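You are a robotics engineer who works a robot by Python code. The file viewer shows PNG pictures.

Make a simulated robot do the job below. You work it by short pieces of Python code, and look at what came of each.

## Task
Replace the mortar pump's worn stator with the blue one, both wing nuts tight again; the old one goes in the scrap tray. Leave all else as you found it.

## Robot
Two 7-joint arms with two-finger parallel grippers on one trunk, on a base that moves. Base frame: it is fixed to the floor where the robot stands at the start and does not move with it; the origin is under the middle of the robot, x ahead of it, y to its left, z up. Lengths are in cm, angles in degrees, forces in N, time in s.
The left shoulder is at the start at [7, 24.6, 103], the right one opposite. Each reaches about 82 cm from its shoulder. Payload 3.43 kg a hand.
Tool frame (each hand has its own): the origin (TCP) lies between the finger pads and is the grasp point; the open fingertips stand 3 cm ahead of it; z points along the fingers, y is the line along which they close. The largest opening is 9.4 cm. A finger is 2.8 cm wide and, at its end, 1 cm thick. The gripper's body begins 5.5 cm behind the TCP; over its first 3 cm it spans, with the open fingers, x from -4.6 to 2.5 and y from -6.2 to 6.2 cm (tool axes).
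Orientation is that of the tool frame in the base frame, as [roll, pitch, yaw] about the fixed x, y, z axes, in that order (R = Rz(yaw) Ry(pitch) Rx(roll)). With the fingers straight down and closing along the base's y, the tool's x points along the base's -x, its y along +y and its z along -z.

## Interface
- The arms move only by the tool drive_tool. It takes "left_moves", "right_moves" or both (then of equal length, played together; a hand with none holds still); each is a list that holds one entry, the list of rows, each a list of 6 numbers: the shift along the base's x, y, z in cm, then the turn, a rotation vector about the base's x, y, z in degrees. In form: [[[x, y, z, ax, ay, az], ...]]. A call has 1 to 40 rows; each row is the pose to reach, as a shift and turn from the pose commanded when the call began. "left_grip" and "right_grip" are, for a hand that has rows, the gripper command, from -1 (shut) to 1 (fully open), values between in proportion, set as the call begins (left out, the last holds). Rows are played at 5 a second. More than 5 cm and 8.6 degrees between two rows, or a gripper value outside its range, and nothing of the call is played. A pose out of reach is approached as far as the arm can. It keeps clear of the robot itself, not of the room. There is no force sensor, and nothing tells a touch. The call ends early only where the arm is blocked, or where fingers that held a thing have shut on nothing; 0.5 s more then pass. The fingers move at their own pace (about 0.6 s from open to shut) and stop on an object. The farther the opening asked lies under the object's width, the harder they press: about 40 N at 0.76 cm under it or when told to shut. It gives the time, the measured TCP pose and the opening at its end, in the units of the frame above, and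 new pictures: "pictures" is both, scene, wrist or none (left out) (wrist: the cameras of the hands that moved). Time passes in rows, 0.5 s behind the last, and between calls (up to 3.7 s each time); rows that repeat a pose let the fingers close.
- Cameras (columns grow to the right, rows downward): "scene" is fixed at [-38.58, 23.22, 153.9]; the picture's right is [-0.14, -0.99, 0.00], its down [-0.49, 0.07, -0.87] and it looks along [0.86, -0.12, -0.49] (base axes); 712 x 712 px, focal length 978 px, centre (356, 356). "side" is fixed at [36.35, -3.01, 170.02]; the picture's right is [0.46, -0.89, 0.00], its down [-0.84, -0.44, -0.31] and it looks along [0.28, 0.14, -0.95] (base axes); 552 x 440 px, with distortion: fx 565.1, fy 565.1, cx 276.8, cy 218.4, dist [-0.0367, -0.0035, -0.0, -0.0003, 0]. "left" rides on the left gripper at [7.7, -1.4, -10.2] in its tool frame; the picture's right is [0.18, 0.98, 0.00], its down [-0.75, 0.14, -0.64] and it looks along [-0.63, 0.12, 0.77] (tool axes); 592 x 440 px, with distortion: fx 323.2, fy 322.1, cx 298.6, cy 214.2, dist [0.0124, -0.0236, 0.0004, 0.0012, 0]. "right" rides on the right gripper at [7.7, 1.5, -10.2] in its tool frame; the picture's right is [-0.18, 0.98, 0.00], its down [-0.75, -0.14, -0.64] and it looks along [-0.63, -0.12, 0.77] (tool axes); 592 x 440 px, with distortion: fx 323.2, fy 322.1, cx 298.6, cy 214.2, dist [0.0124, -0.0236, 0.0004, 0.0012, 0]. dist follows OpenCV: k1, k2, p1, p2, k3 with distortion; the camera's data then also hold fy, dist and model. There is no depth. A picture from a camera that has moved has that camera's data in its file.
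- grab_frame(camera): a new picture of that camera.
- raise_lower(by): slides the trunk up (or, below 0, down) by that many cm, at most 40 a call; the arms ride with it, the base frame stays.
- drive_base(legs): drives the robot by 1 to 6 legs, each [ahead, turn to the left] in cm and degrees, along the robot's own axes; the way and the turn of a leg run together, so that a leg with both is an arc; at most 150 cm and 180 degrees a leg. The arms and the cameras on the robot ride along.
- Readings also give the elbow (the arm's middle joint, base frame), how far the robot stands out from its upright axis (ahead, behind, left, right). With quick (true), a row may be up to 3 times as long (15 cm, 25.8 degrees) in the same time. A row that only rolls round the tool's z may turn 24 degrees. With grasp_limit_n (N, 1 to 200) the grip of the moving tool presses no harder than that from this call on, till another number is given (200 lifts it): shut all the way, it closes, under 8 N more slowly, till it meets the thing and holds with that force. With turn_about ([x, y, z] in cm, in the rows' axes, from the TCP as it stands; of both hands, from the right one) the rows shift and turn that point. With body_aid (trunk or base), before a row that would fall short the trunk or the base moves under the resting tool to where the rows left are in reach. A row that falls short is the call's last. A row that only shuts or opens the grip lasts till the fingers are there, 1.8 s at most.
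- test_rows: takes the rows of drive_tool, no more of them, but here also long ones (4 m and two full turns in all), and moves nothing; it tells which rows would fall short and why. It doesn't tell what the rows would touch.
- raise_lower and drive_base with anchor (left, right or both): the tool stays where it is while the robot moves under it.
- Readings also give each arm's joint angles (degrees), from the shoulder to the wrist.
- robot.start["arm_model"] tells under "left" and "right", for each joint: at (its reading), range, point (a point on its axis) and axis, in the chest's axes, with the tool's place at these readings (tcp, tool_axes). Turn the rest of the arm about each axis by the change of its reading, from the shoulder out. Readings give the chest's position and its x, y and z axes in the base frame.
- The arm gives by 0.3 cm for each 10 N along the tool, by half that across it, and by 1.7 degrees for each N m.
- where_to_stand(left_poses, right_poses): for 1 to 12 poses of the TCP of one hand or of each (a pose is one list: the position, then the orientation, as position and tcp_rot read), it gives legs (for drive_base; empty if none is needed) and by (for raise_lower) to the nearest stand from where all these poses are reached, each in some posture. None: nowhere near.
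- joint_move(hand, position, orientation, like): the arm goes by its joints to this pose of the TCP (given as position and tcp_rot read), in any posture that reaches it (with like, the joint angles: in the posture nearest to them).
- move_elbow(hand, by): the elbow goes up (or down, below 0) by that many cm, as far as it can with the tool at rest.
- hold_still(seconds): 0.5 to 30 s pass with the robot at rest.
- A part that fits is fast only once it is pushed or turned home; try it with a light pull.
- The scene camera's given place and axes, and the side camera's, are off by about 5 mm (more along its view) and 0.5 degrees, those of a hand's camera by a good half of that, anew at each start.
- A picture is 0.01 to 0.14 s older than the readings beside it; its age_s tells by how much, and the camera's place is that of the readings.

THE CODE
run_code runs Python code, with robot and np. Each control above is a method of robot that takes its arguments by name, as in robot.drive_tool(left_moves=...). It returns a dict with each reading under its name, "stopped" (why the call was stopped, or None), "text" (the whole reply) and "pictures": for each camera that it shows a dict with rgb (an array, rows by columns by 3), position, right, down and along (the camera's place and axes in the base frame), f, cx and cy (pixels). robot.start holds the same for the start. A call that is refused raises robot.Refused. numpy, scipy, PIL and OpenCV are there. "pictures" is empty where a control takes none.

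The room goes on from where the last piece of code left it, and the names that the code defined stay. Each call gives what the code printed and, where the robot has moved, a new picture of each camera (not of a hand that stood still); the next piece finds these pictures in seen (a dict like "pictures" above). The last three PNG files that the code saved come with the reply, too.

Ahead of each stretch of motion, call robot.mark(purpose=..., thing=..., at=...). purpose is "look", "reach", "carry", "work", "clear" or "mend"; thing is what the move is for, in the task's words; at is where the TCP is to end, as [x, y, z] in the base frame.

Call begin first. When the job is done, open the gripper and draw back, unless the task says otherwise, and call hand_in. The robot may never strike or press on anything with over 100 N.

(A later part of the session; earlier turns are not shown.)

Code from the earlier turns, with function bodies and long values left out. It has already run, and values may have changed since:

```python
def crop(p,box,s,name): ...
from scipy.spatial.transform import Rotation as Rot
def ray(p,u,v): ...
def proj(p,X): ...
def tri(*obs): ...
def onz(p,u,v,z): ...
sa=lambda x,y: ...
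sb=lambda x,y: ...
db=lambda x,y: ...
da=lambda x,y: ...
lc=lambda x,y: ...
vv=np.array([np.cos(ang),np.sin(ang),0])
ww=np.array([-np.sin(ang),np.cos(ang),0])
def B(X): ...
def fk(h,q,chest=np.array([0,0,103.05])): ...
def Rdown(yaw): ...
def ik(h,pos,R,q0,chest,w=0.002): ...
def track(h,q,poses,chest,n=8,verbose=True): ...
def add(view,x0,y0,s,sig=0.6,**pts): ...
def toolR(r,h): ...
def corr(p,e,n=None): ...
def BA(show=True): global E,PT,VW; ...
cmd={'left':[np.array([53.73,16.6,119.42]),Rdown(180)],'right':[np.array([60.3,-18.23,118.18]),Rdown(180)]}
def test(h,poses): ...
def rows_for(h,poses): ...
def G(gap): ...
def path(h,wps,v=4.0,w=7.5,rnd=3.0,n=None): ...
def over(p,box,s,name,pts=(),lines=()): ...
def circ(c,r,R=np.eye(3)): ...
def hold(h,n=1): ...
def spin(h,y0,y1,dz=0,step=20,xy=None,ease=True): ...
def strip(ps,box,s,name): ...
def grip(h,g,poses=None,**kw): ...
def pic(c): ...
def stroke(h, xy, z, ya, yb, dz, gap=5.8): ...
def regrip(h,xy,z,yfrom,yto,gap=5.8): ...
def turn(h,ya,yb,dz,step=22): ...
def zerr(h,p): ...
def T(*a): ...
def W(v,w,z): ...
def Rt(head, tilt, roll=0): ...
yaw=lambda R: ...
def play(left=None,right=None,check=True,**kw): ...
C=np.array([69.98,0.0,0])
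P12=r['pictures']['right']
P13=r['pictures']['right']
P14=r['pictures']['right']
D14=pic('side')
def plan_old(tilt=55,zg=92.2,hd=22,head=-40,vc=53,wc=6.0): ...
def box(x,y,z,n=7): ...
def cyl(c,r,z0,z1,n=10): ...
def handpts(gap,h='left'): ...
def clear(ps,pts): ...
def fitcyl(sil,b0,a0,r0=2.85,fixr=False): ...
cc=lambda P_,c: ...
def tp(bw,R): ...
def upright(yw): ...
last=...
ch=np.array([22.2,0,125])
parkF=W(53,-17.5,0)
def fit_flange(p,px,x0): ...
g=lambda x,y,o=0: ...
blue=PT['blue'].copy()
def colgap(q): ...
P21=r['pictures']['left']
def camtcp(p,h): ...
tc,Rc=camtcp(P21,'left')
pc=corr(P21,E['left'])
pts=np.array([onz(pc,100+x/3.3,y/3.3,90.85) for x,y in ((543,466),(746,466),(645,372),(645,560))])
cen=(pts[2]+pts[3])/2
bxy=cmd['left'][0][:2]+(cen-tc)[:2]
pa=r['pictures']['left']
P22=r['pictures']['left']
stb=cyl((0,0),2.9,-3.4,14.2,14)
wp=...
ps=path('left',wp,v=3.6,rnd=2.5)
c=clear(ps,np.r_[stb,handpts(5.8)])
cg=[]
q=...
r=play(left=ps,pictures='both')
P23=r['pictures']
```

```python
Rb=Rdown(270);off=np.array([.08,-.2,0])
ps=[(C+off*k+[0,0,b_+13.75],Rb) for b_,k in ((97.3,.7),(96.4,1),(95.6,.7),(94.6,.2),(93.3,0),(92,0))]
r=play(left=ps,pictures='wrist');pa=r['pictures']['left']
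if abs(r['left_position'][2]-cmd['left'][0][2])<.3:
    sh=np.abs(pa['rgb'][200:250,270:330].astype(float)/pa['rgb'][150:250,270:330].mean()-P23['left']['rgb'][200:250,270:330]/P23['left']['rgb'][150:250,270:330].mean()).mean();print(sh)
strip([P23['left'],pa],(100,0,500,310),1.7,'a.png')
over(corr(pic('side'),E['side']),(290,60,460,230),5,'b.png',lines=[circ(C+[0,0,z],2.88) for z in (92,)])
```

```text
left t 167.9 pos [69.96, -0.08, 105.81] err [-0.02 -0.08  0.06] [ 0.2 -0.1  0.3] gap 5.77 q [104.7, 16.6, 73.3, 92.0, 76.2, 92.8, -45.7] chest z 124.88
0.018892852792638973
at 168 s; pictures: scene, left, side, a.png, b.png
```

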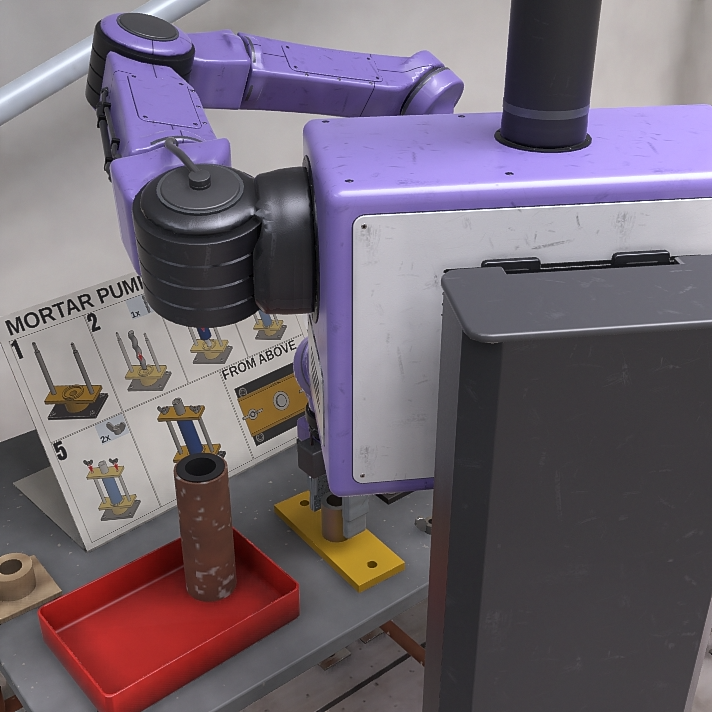

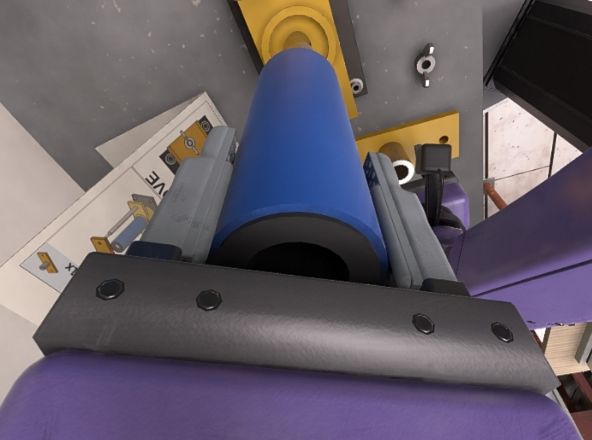

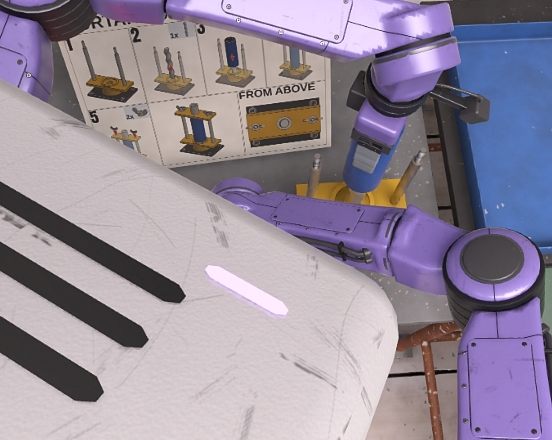

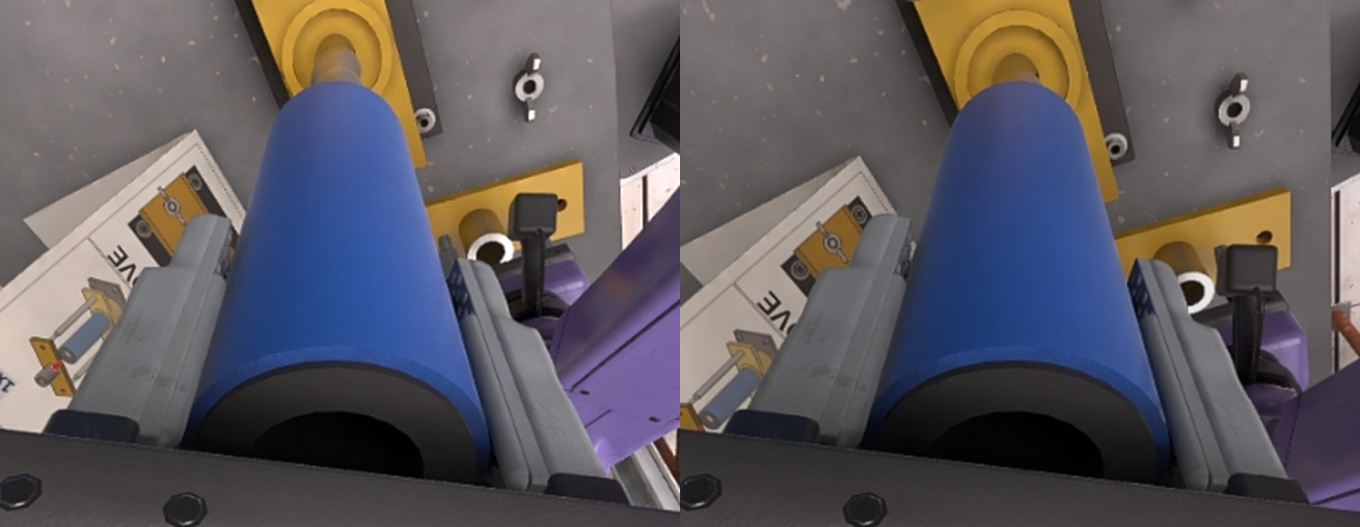

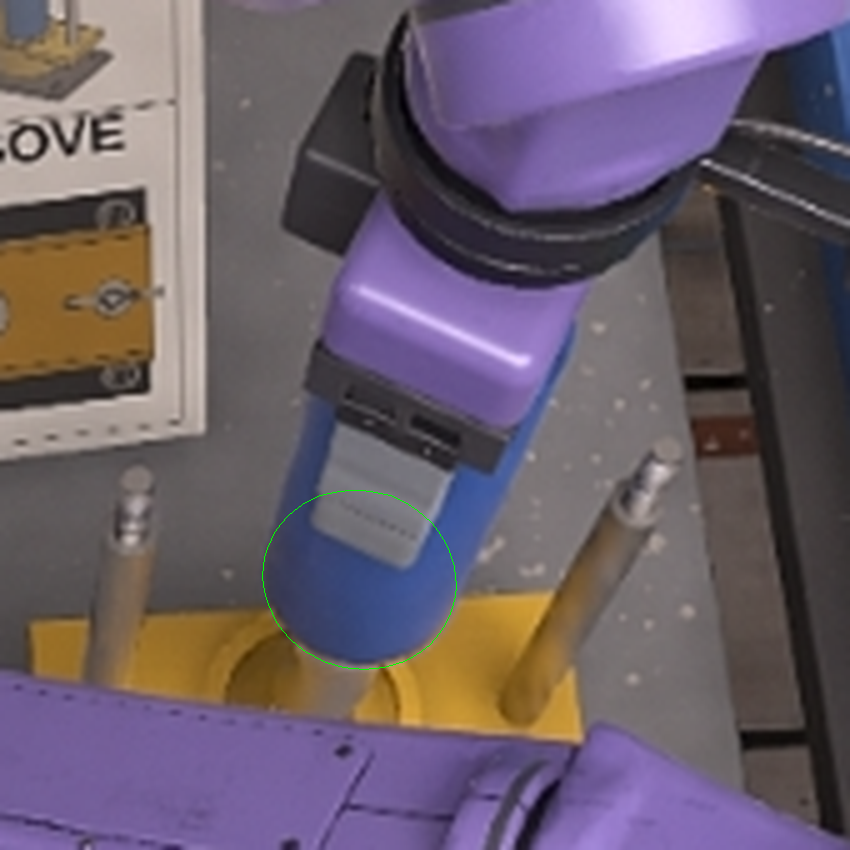

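```python
robot.mark(purpose='work',thing='blue stator',at=[70,0,93.3])
ps=[(C+[0,0,z],Rb) for z in (104.3,102.3,100.3,98.3,96.6,95.3,94.4,93.8,93.3,92.9)]
r=play(left=ps,pictures='wrist');pb=r['pictures']['left']
strip([pa,pb],(100,0,500,310),1.7,'a.png')
over(corr(pb,E['left']),(150,0,450,300),4,'b.png',lines=[circ(C+[0,0,96.7],2.85),circ(C+[0,0,96.7],1.65)])
print(camtcp(pb,'left')[0])
```

```text
left t 170.2 pos [69.96, -0.11, 93.48] err [-0.02 -0.11  0.58] [ 0.3 -0.2  0.3] gap 5.77 q [91.9, 13.3, 67.4, 87.0, 70.0, 80.8, -40.1] chest z 125.04
[69.93215569 -0.16280203 93.4071408 ]
at 170 s; pictures: scene, left, side, a.png, b.png
```

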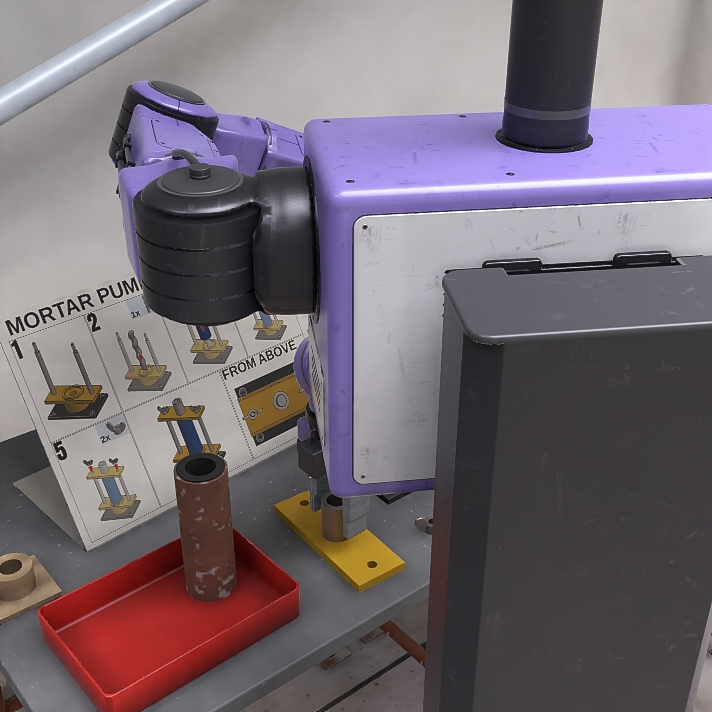

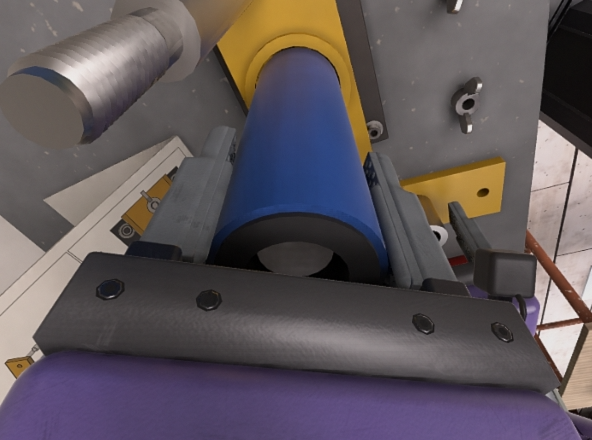

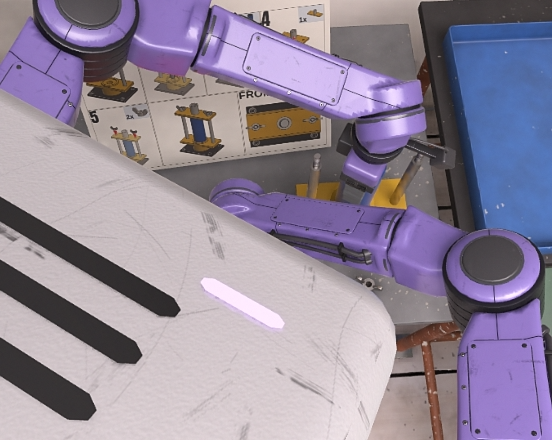

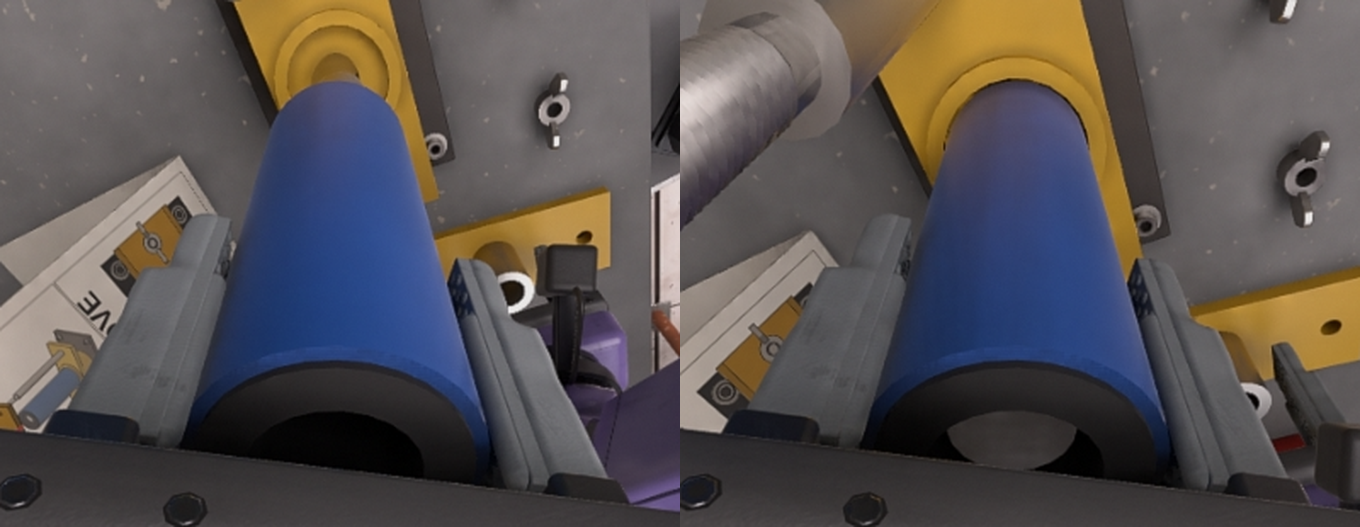

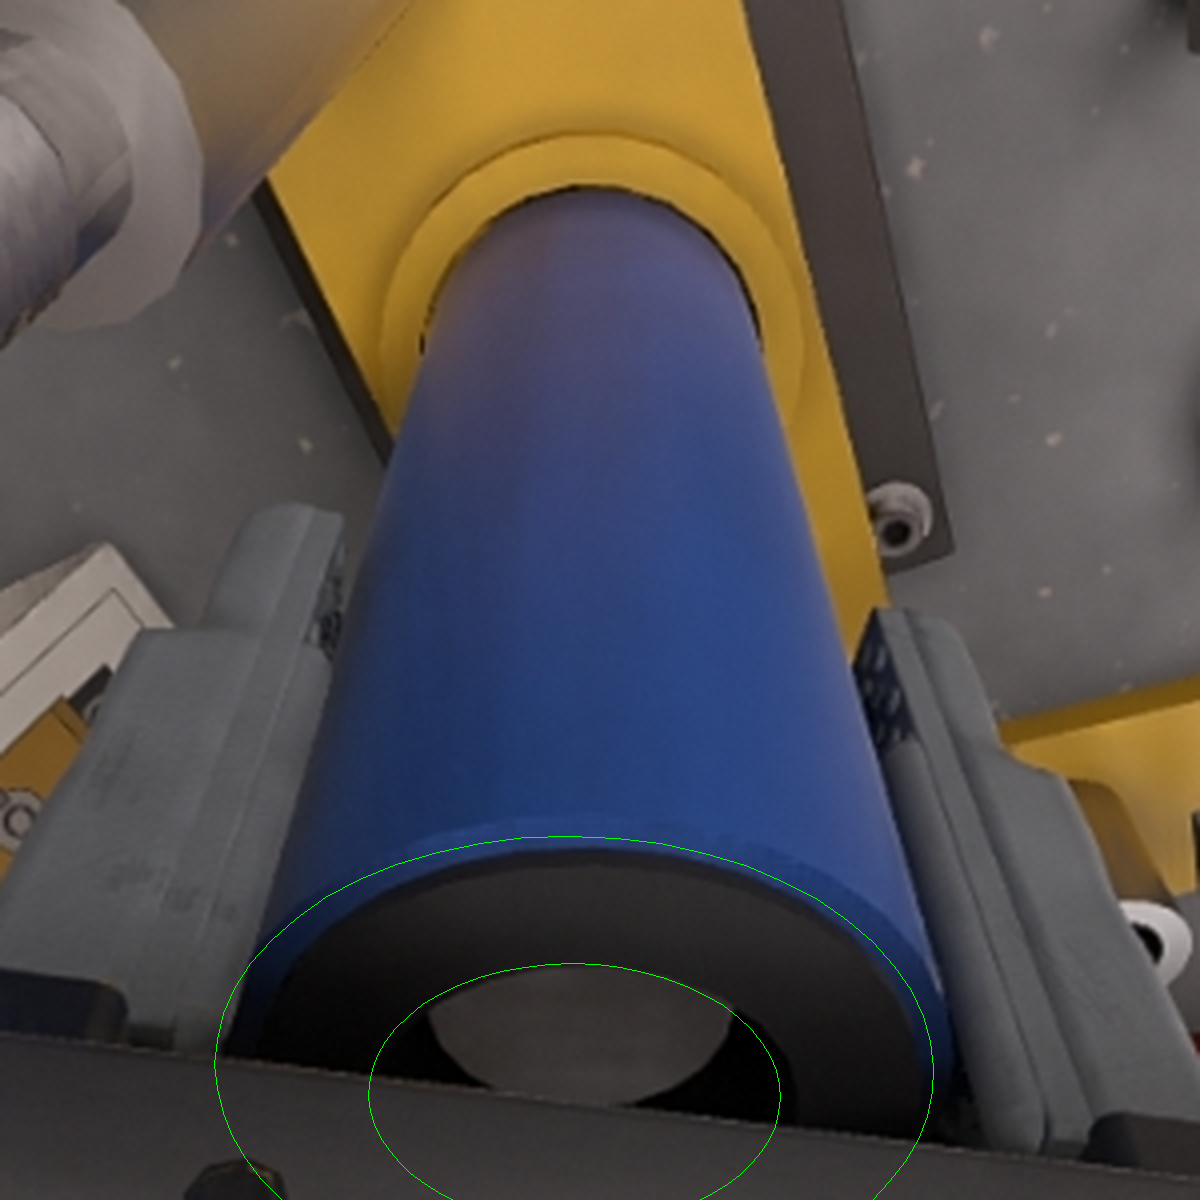

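```python
r=play(left=[(C+[0,0,z],Rb) for z in (93.4,93.8)],pictures='wrist');pc_=r['pictures']['left'];print(camtcp(pc_,'left')[0])
strip([pb,pc_],(0,0,400,310),1.7,'a.png')
```

```text
left t 171.1 pos [69.93, -0.04, 93.78] err [-0.05 -0.04 -0.02] [ 0.2 -0.1  0.3] gap 5.77 q [90.7, 14.1, 69.2, 87.4, 67.9, 82.4, -40.5] chest z 125.21
[6.99613548e+01 6.80877712e-02 9.38289292e+01]
at 171 s; pictures: scene, left, side, a.png
```

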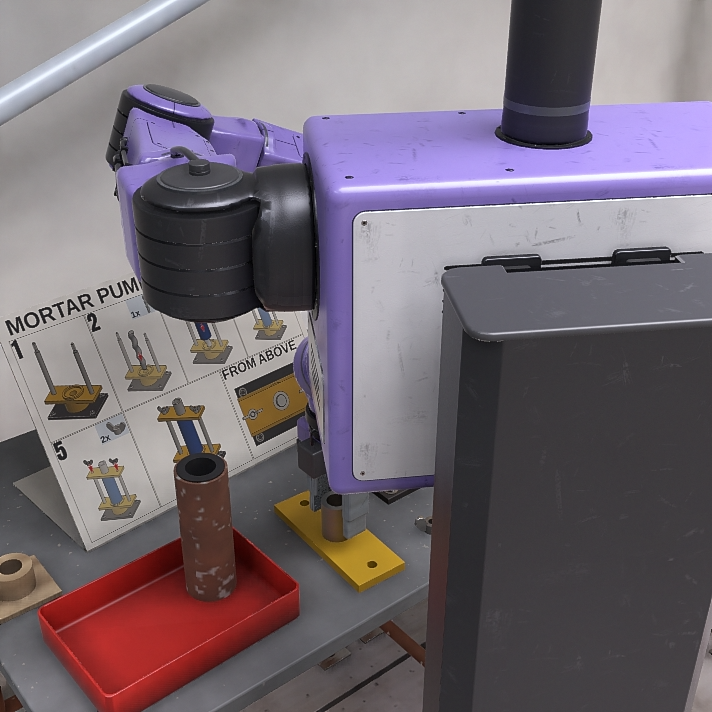

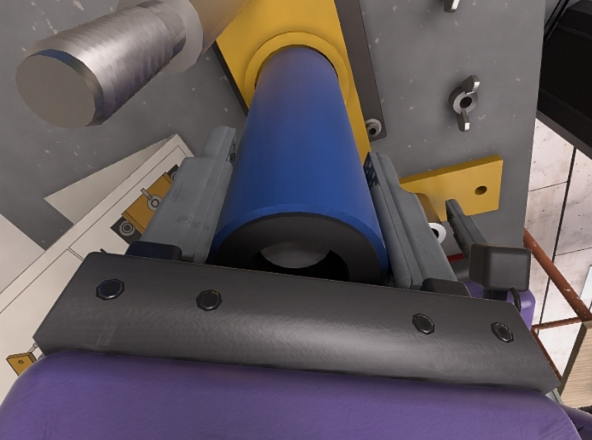

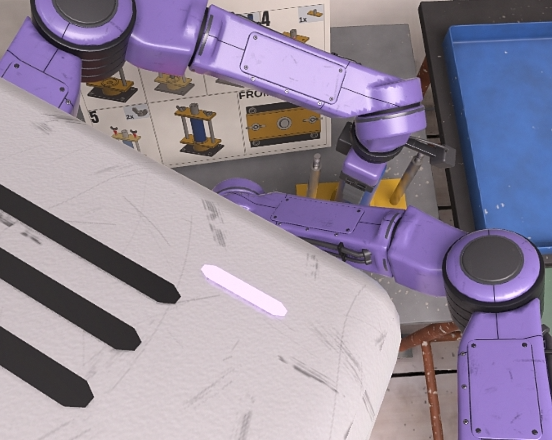

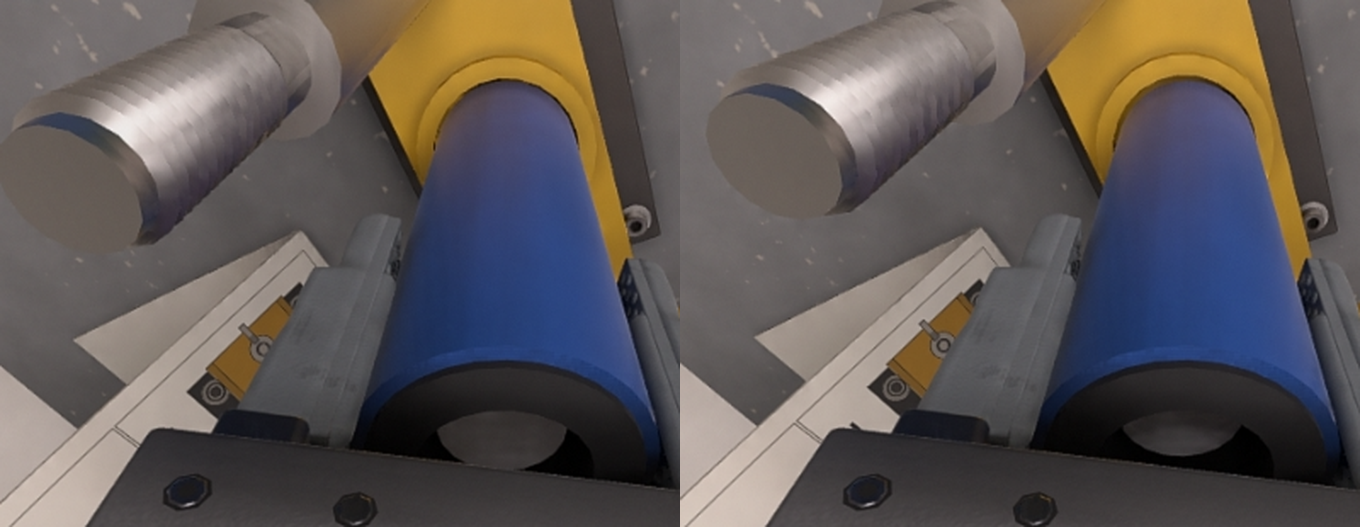

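```python
r=play(left=[(C+[0,0,z],Rb) for z in (93.3,92.8,92.4)],pictures='wrist');pd_=r['pictures']['left'];print(camtcp(pd_,'left')[0])
strip([pb,pd_],(0,0,400,310),1.7,'a.png')
```

```text
left t 172.0 pos [69.89, -0.27, 93.53] err [-0.09 -0.27  1.13] [0.5 0.  0.2] gap 5.77 q [90.1, 13.5, 69.0, 86.4, 67.8, 82.3, -40.7] chest z 125.26
[69.89722543 -0.20419223 93.49843358]
at 172 s; pictures: scene, left, side, a.png
```

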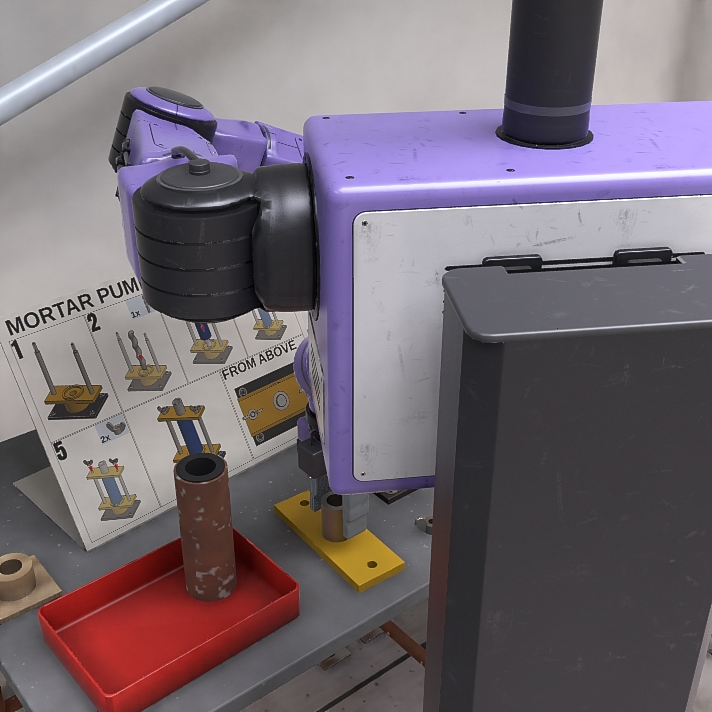

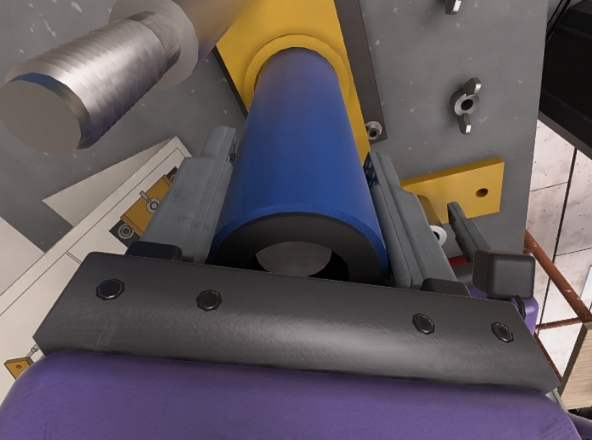

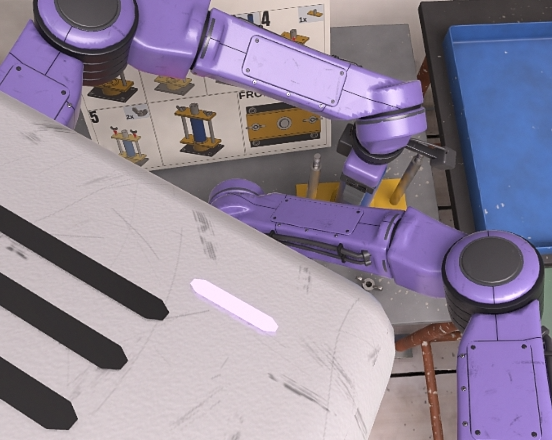

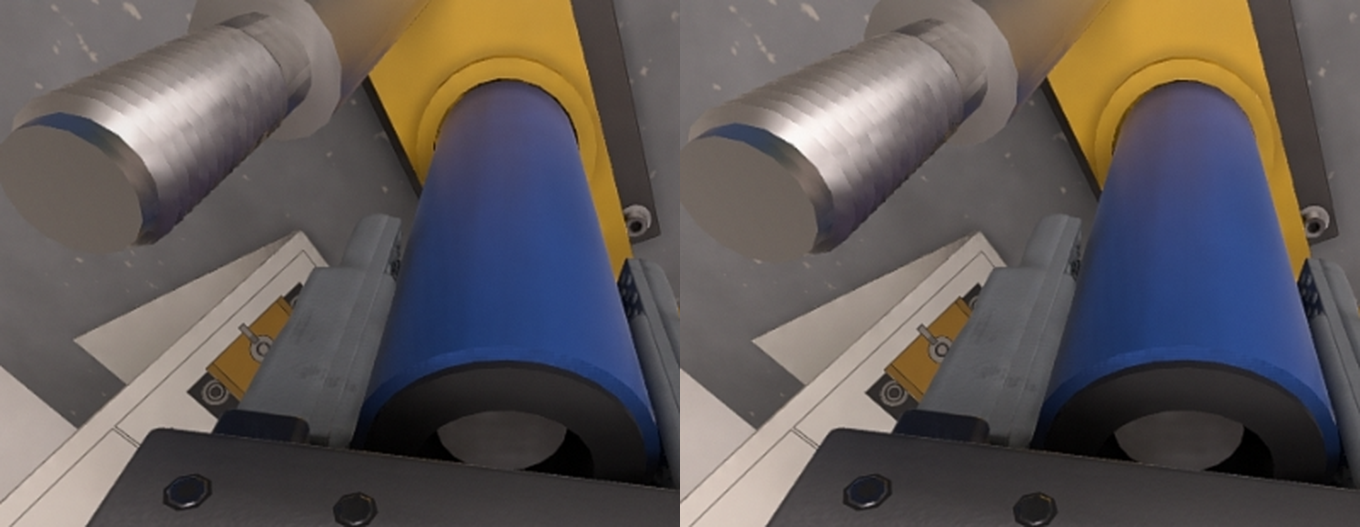

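```python
robot.mark(purpose='clear',thing='blue stator',at=[60,34,114])
r=play(left=[(C+[0,0,93.35],Rb)])
r=grip('left',G(7.4))
r=play(left=path('left',[(C+[0,0,108],Rb),(np.array([68,16,113.]),Rb),(np.array([60,34,114.]),Rb)],rnd=2.5))
D24=pic('side');strip([D14,D24],(330,130,400,200),9,'a.png')
P20=pic('right');crop(P20,(80,10,530,250),3,'b.png')
```

```text
left t 172.8 pos [69.79, -0.11, 93.47] err [-0.19 -0.11  0.12] [ 0.1 -0.1  0.2] gap 5.77 q [90.3, 14.1, 69.0, 87.4, 67.7, 82.0, -40.2] chest z 125.29
left t 174.2 pos [69.84, -0.14, 93.48] err [-0.14 -0.14  0.13] [0.2 0.  0.2] gap 7.35 q [90.3, 13.8, 69.0, 86.9, 67.8, 82.0, -40.5] chest z 125.22
left t 177.8 pos [59.86, 33.88, 114.12] err [-0.14 -0.12  0.12] [-0.1 -0.1  0.1] gap 7.35 q [136.4, 86.4, 57.2, 127.7, 57.8, 122.7, -91.0] chest z 125.22
at 178 s; pictures: scene, left, side, a.png, b.png
```

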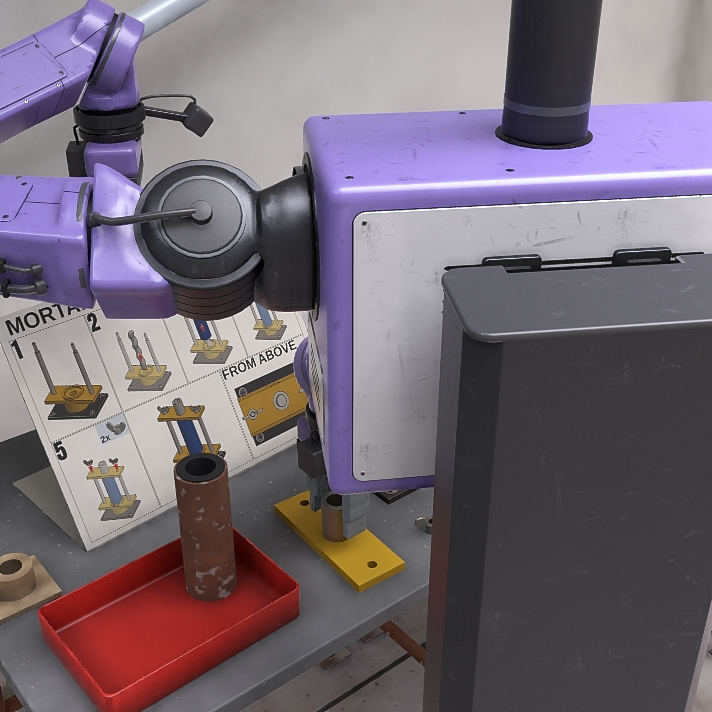

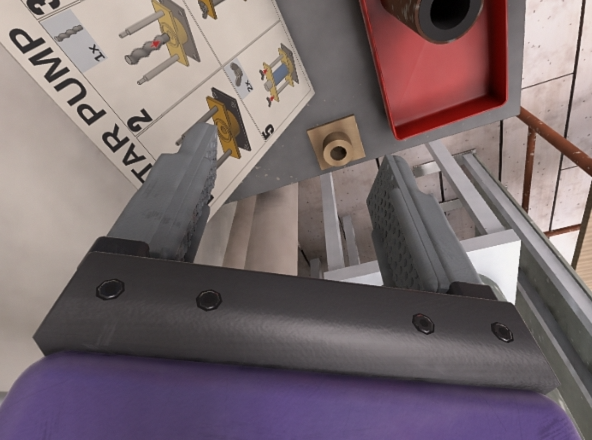

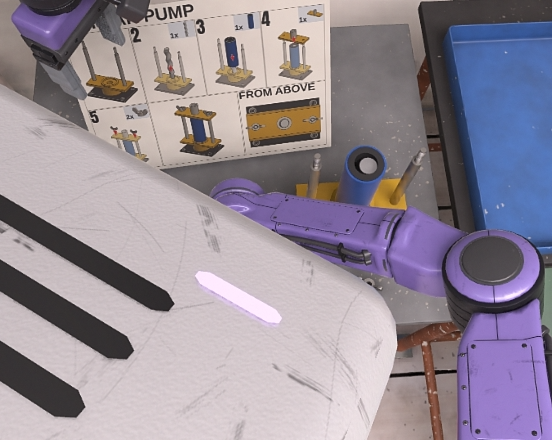

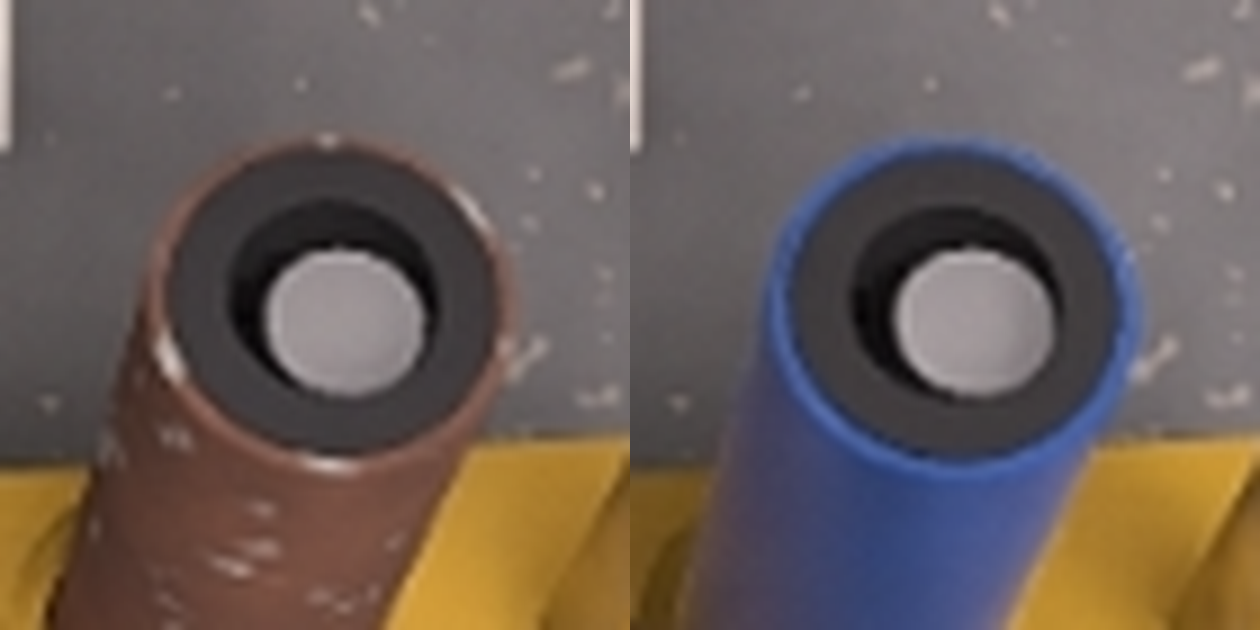

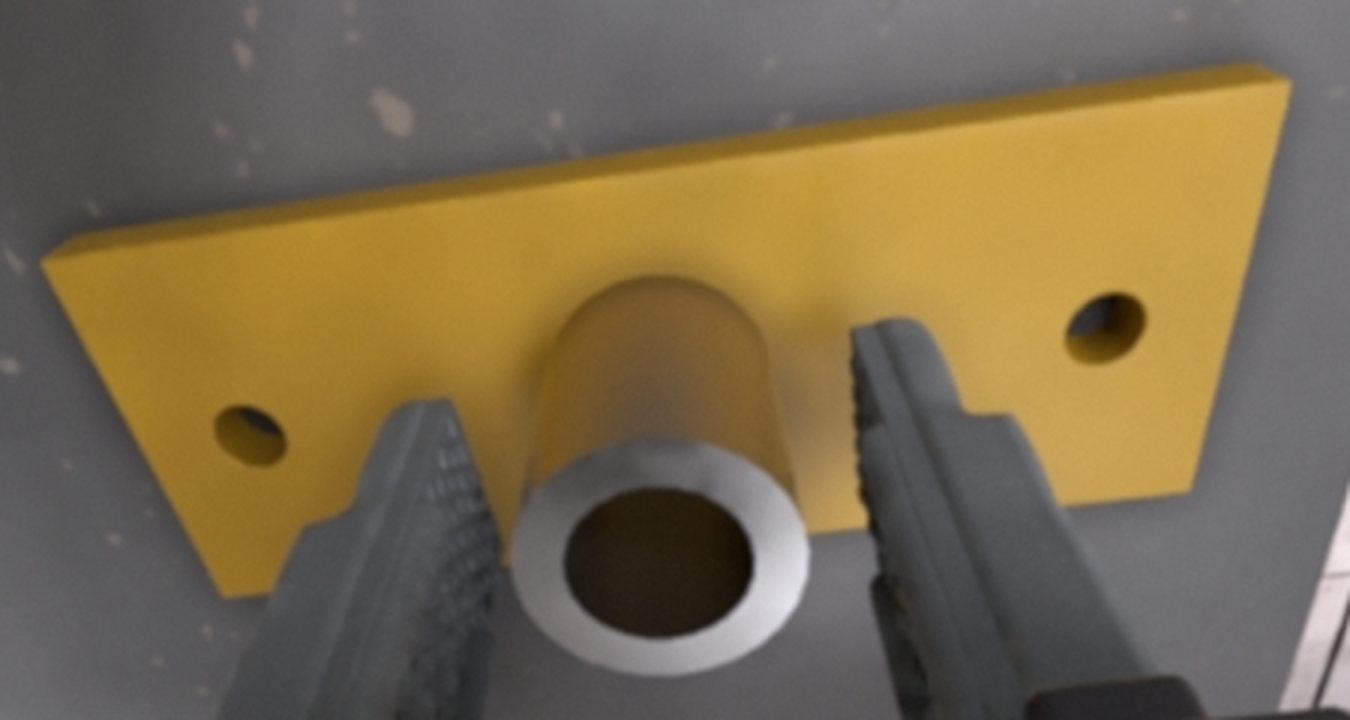

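```python
def flange_in_tool(p,px):
    tc,Rc=camtcp(p,'right');x,e=fit_flange(corr(p,E['right']),px,(tc+Rc@[0,0,4],Rc))
    return ((x[:3]-tc)@Rc).round(2),(x[3:]@Rc).round(2),e
f0=flange_in_tool(P13,dict(c1=g(30,167),c2=g(658,48),c3=g(609,254),c4=g(130,323),h1=g(136,245),h2=g(564,176),t=g(338,312)));print(f0)
g3=lambda x,y:(80+x/3,10+y/3)
f1=flange_in_tool(P20,dict(c1=g3(41,262),c2=g3(1292,82),c3=g3(1191,490),c4=g3(223,598),h1=g3(251,435),h2=g3(1106,328),t=g3(659,561)));print(f1)
d=f1[0]-f0[0];pF=cmd['right'][0]+cmd['right'][1]@d;yF=301-(f1[1][2]-f0[1][2]);print(pF,yF)
assert 78.3<pF[2]<78.9 and np.linalg.norm(d[:2])<.4
robot.mark(purpose='reach',thing='top flange of the mortar pump',at=pF.round(1).tolist())
r=play(right=[((pF+cmd['right'][0])/2,Rdown((301+yF)/2)),(pF,Rdown(yF))])
r=grip('right',-1,pictures='wrist');P25=r['pictures']['right']
strip([P12,P25],(60,0,560,300),1.4,'a.png')
```

```text
(array([-0.13, -0.03,  3.62]), array([ 0.16, -1.13,  0.44]), np.float64(2.7))
(array([-0.15, -0.09,  5.08]), array([ 0.18, -1.44,  3.06]), np.float64(2.0))
[54.52675395 12.15451927 78.84      ] 298.38
right t 178.8 pos [54.47, 12.03, 78.77] err [-0.06 -0.12 -0.07] [-0.14  0.04  0.22] gap 5.59 q [70.0, -9.9, 60.6, 77.5, -85.5, -73.0, -1.6] chest z 125.22
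right t 179.7 pos [54.48, 12.04, 78.75] err [-0.05 -0.11 -0.09] [-0.09 -0.05  0.32] gap 3.78 q [70.1, -9.9, 60.5, 77.6, -85.6, -72.9, -1.6] chest z 125.22
at 180 s; pictures: scene, right, side, a.png
```

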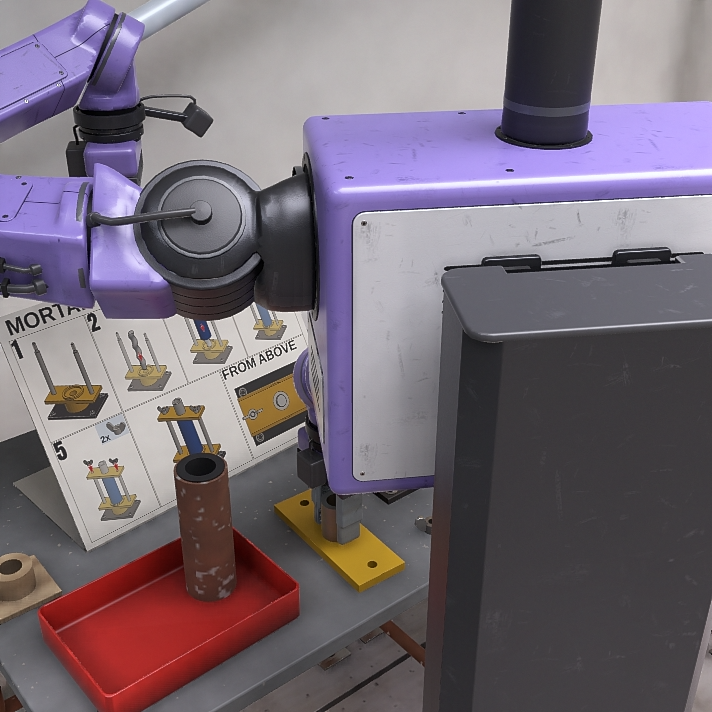

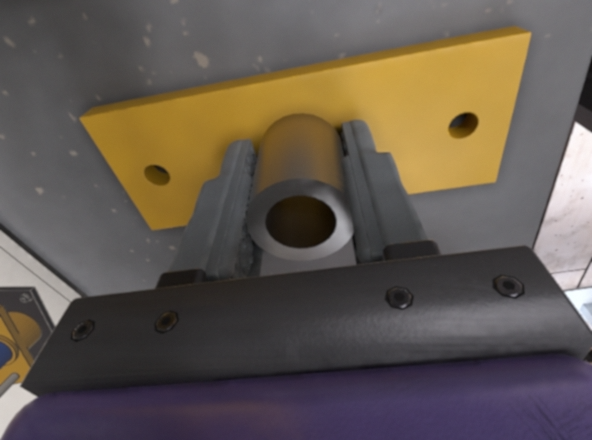

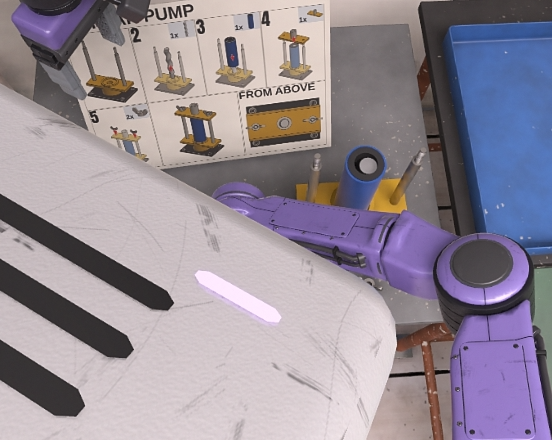

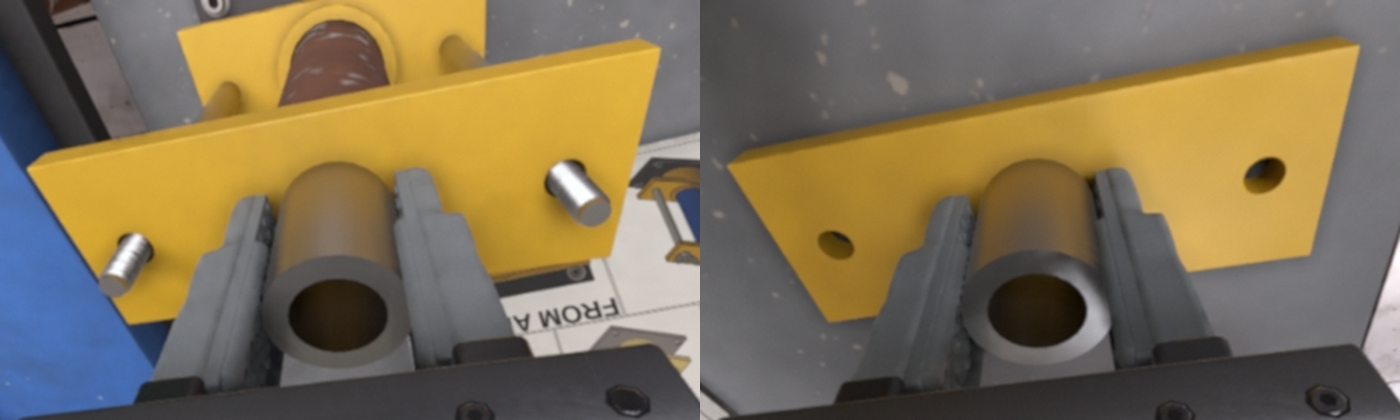

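```python
robot.mark(purpose='carry',thing='top flange of the mortar pump',at=[70,0,101.8])
ps=path('right',[(np.array([*pF[:2],108.5]),Rdown(290)),(C+[0,0,110.5]-vv*.5+ww*1,Rdown(213)),(C+[0,0,107.6],Rdown(211))],v=3.8,w=7.5,rnd=2.5)
c=clear(ps,np.r_[box((-3.5,3.5),(-9.3,9.3),(3.6,5.3),12),handpts(3.8,'right')]);print(len(ps),c[:,0]);assert c[:,0].min()>1.5
r=play(right=ps,pictures='wrist');P26=r['pictures']['right'];print(camtcp(P26,'right')[0],camtcp(P13,'right')[0],camtcp(P12,'right')[0])
a=np.r_[P13['rgb'][0:200,60:560],P26['rgb'][0:200,60:560]];crop(a,(0,0,500,400),2.8,'a.png')
crop(pic('side'),(270,100,460,270),5,'b.png')
```

```text
21 [6.7 6.7 7.1 6.9 6.8 6.7 6.5 6.3 6.1 4.5 3.6 3.6 3.8 4.  4.2 4.4 4.6 4.8
 4.9 3.4 2.2]
right t 185.3 pos [69.91, -0.11, 107.49] err [-0.07 -0.11 -0.11] [-0.26  0.43  0.1 ] gap 3.78 q [112.5, 14.8, 66.7, 92.1, -42.2, -87.3, 63.8] chest z 125.28
[ 6.98432026e+01 -9.16213518e-02  1.07373367e+02] [ 6.97695985e+01 -6.64260038e-02  1.07642372e+02] [ 69.81820324  -0.1056143  101.62942115]
at 185 s; pictures: scene, right, side, a.png, b.png
```

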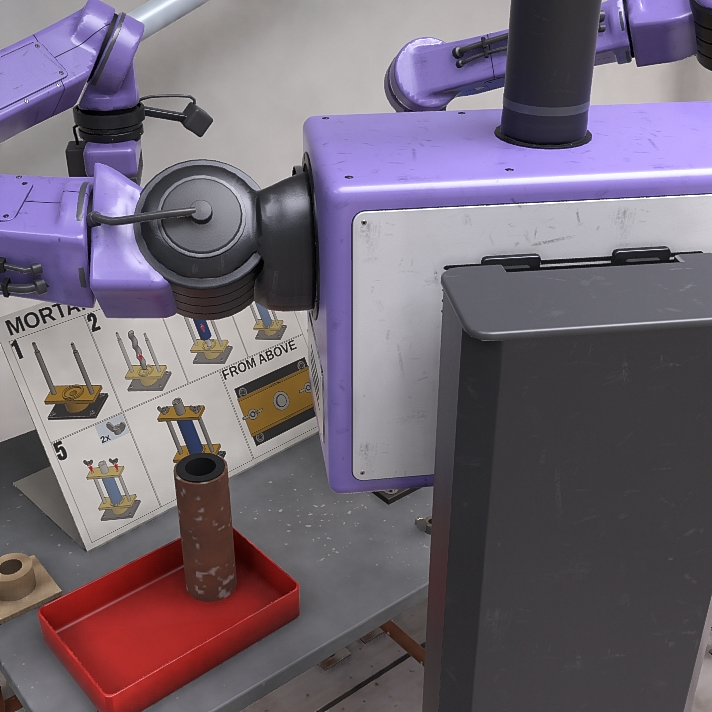

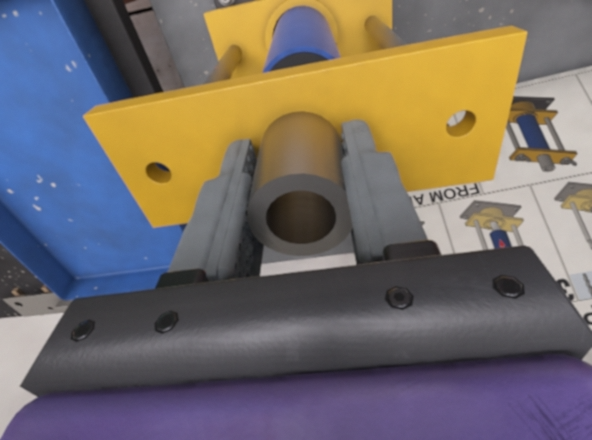

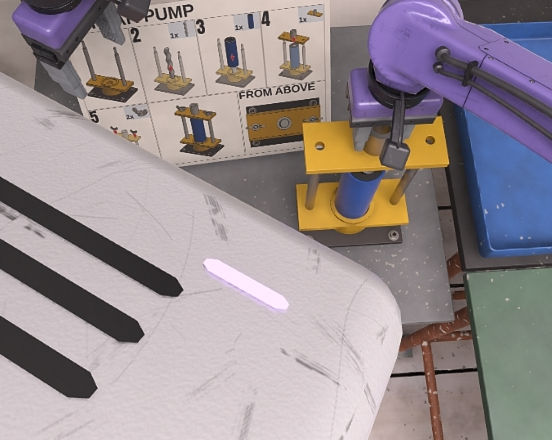

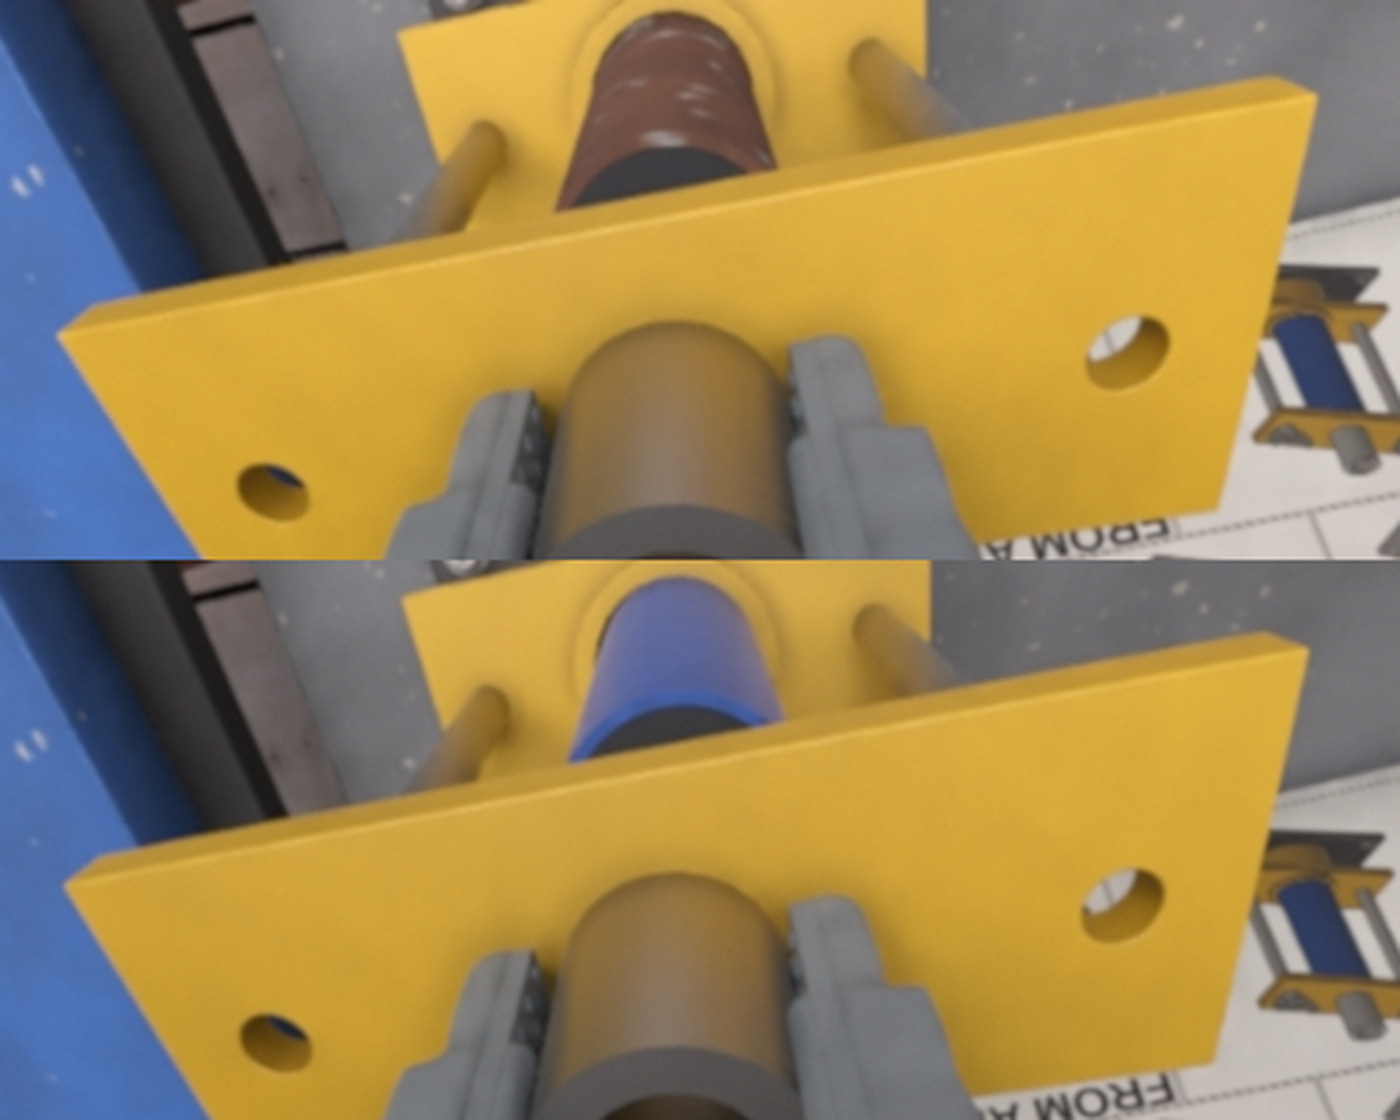

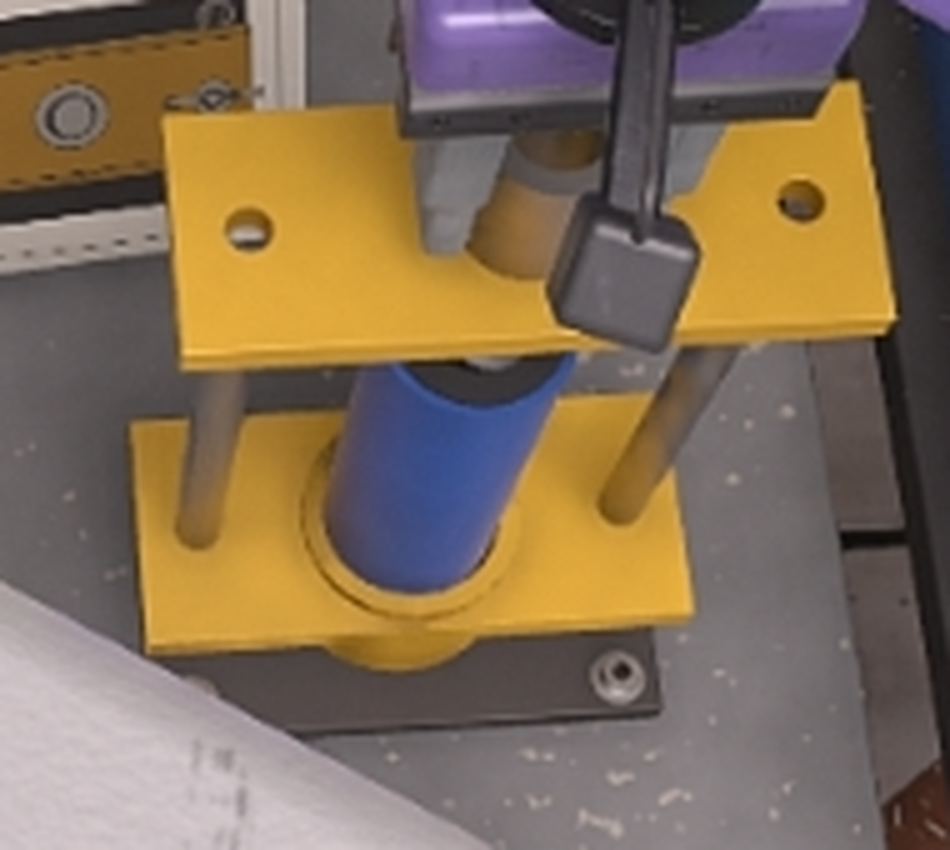

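```python
Cf=C+ww*.08+vv*.03
r=play(right=[(Cf+[0,0,z],Rdown(211)) for z in (106.6,105.8,105.2,104.6)],pictures='wrist');pa=r['pictures']['right']
ps=[P26,pa]
if r['right_position'][2]-104.6<.25:
    r=play(right=[(Cf+[0,0,z],Rdown(211)) for z in (103.8,103,102.4,101.9,101.6)],pictures='wrist');ps.append(r['pictures']['right'])
crop(np.concatenate([p['rgb'][20:260,60:560] for p in ps]),(0,0,500,240*len(ps)),1.8,'a.png')
```

```text
right t 186.6 pos [69.82, 0.02, 104.56] err [-0.14 -0.06 -0.04] [-0.24  0.21  0.1 ] gap 3.78 q [110.3, 13.8, 64.7, 92.1, -45.6, -83.5, 63.1] chest z 125.28
right t 188.1 pos [69.81, 0.07, 102.04] err [-0.15 -0.01  0.44] [-0.19  0.12  0.  ] gap 3.78 q [107.4, 13.4, 63.9, 91.5, -49.1, -81.3, 62.9] chest z 125.21
at 188 s; pictures: scene, right, side, a.png
```

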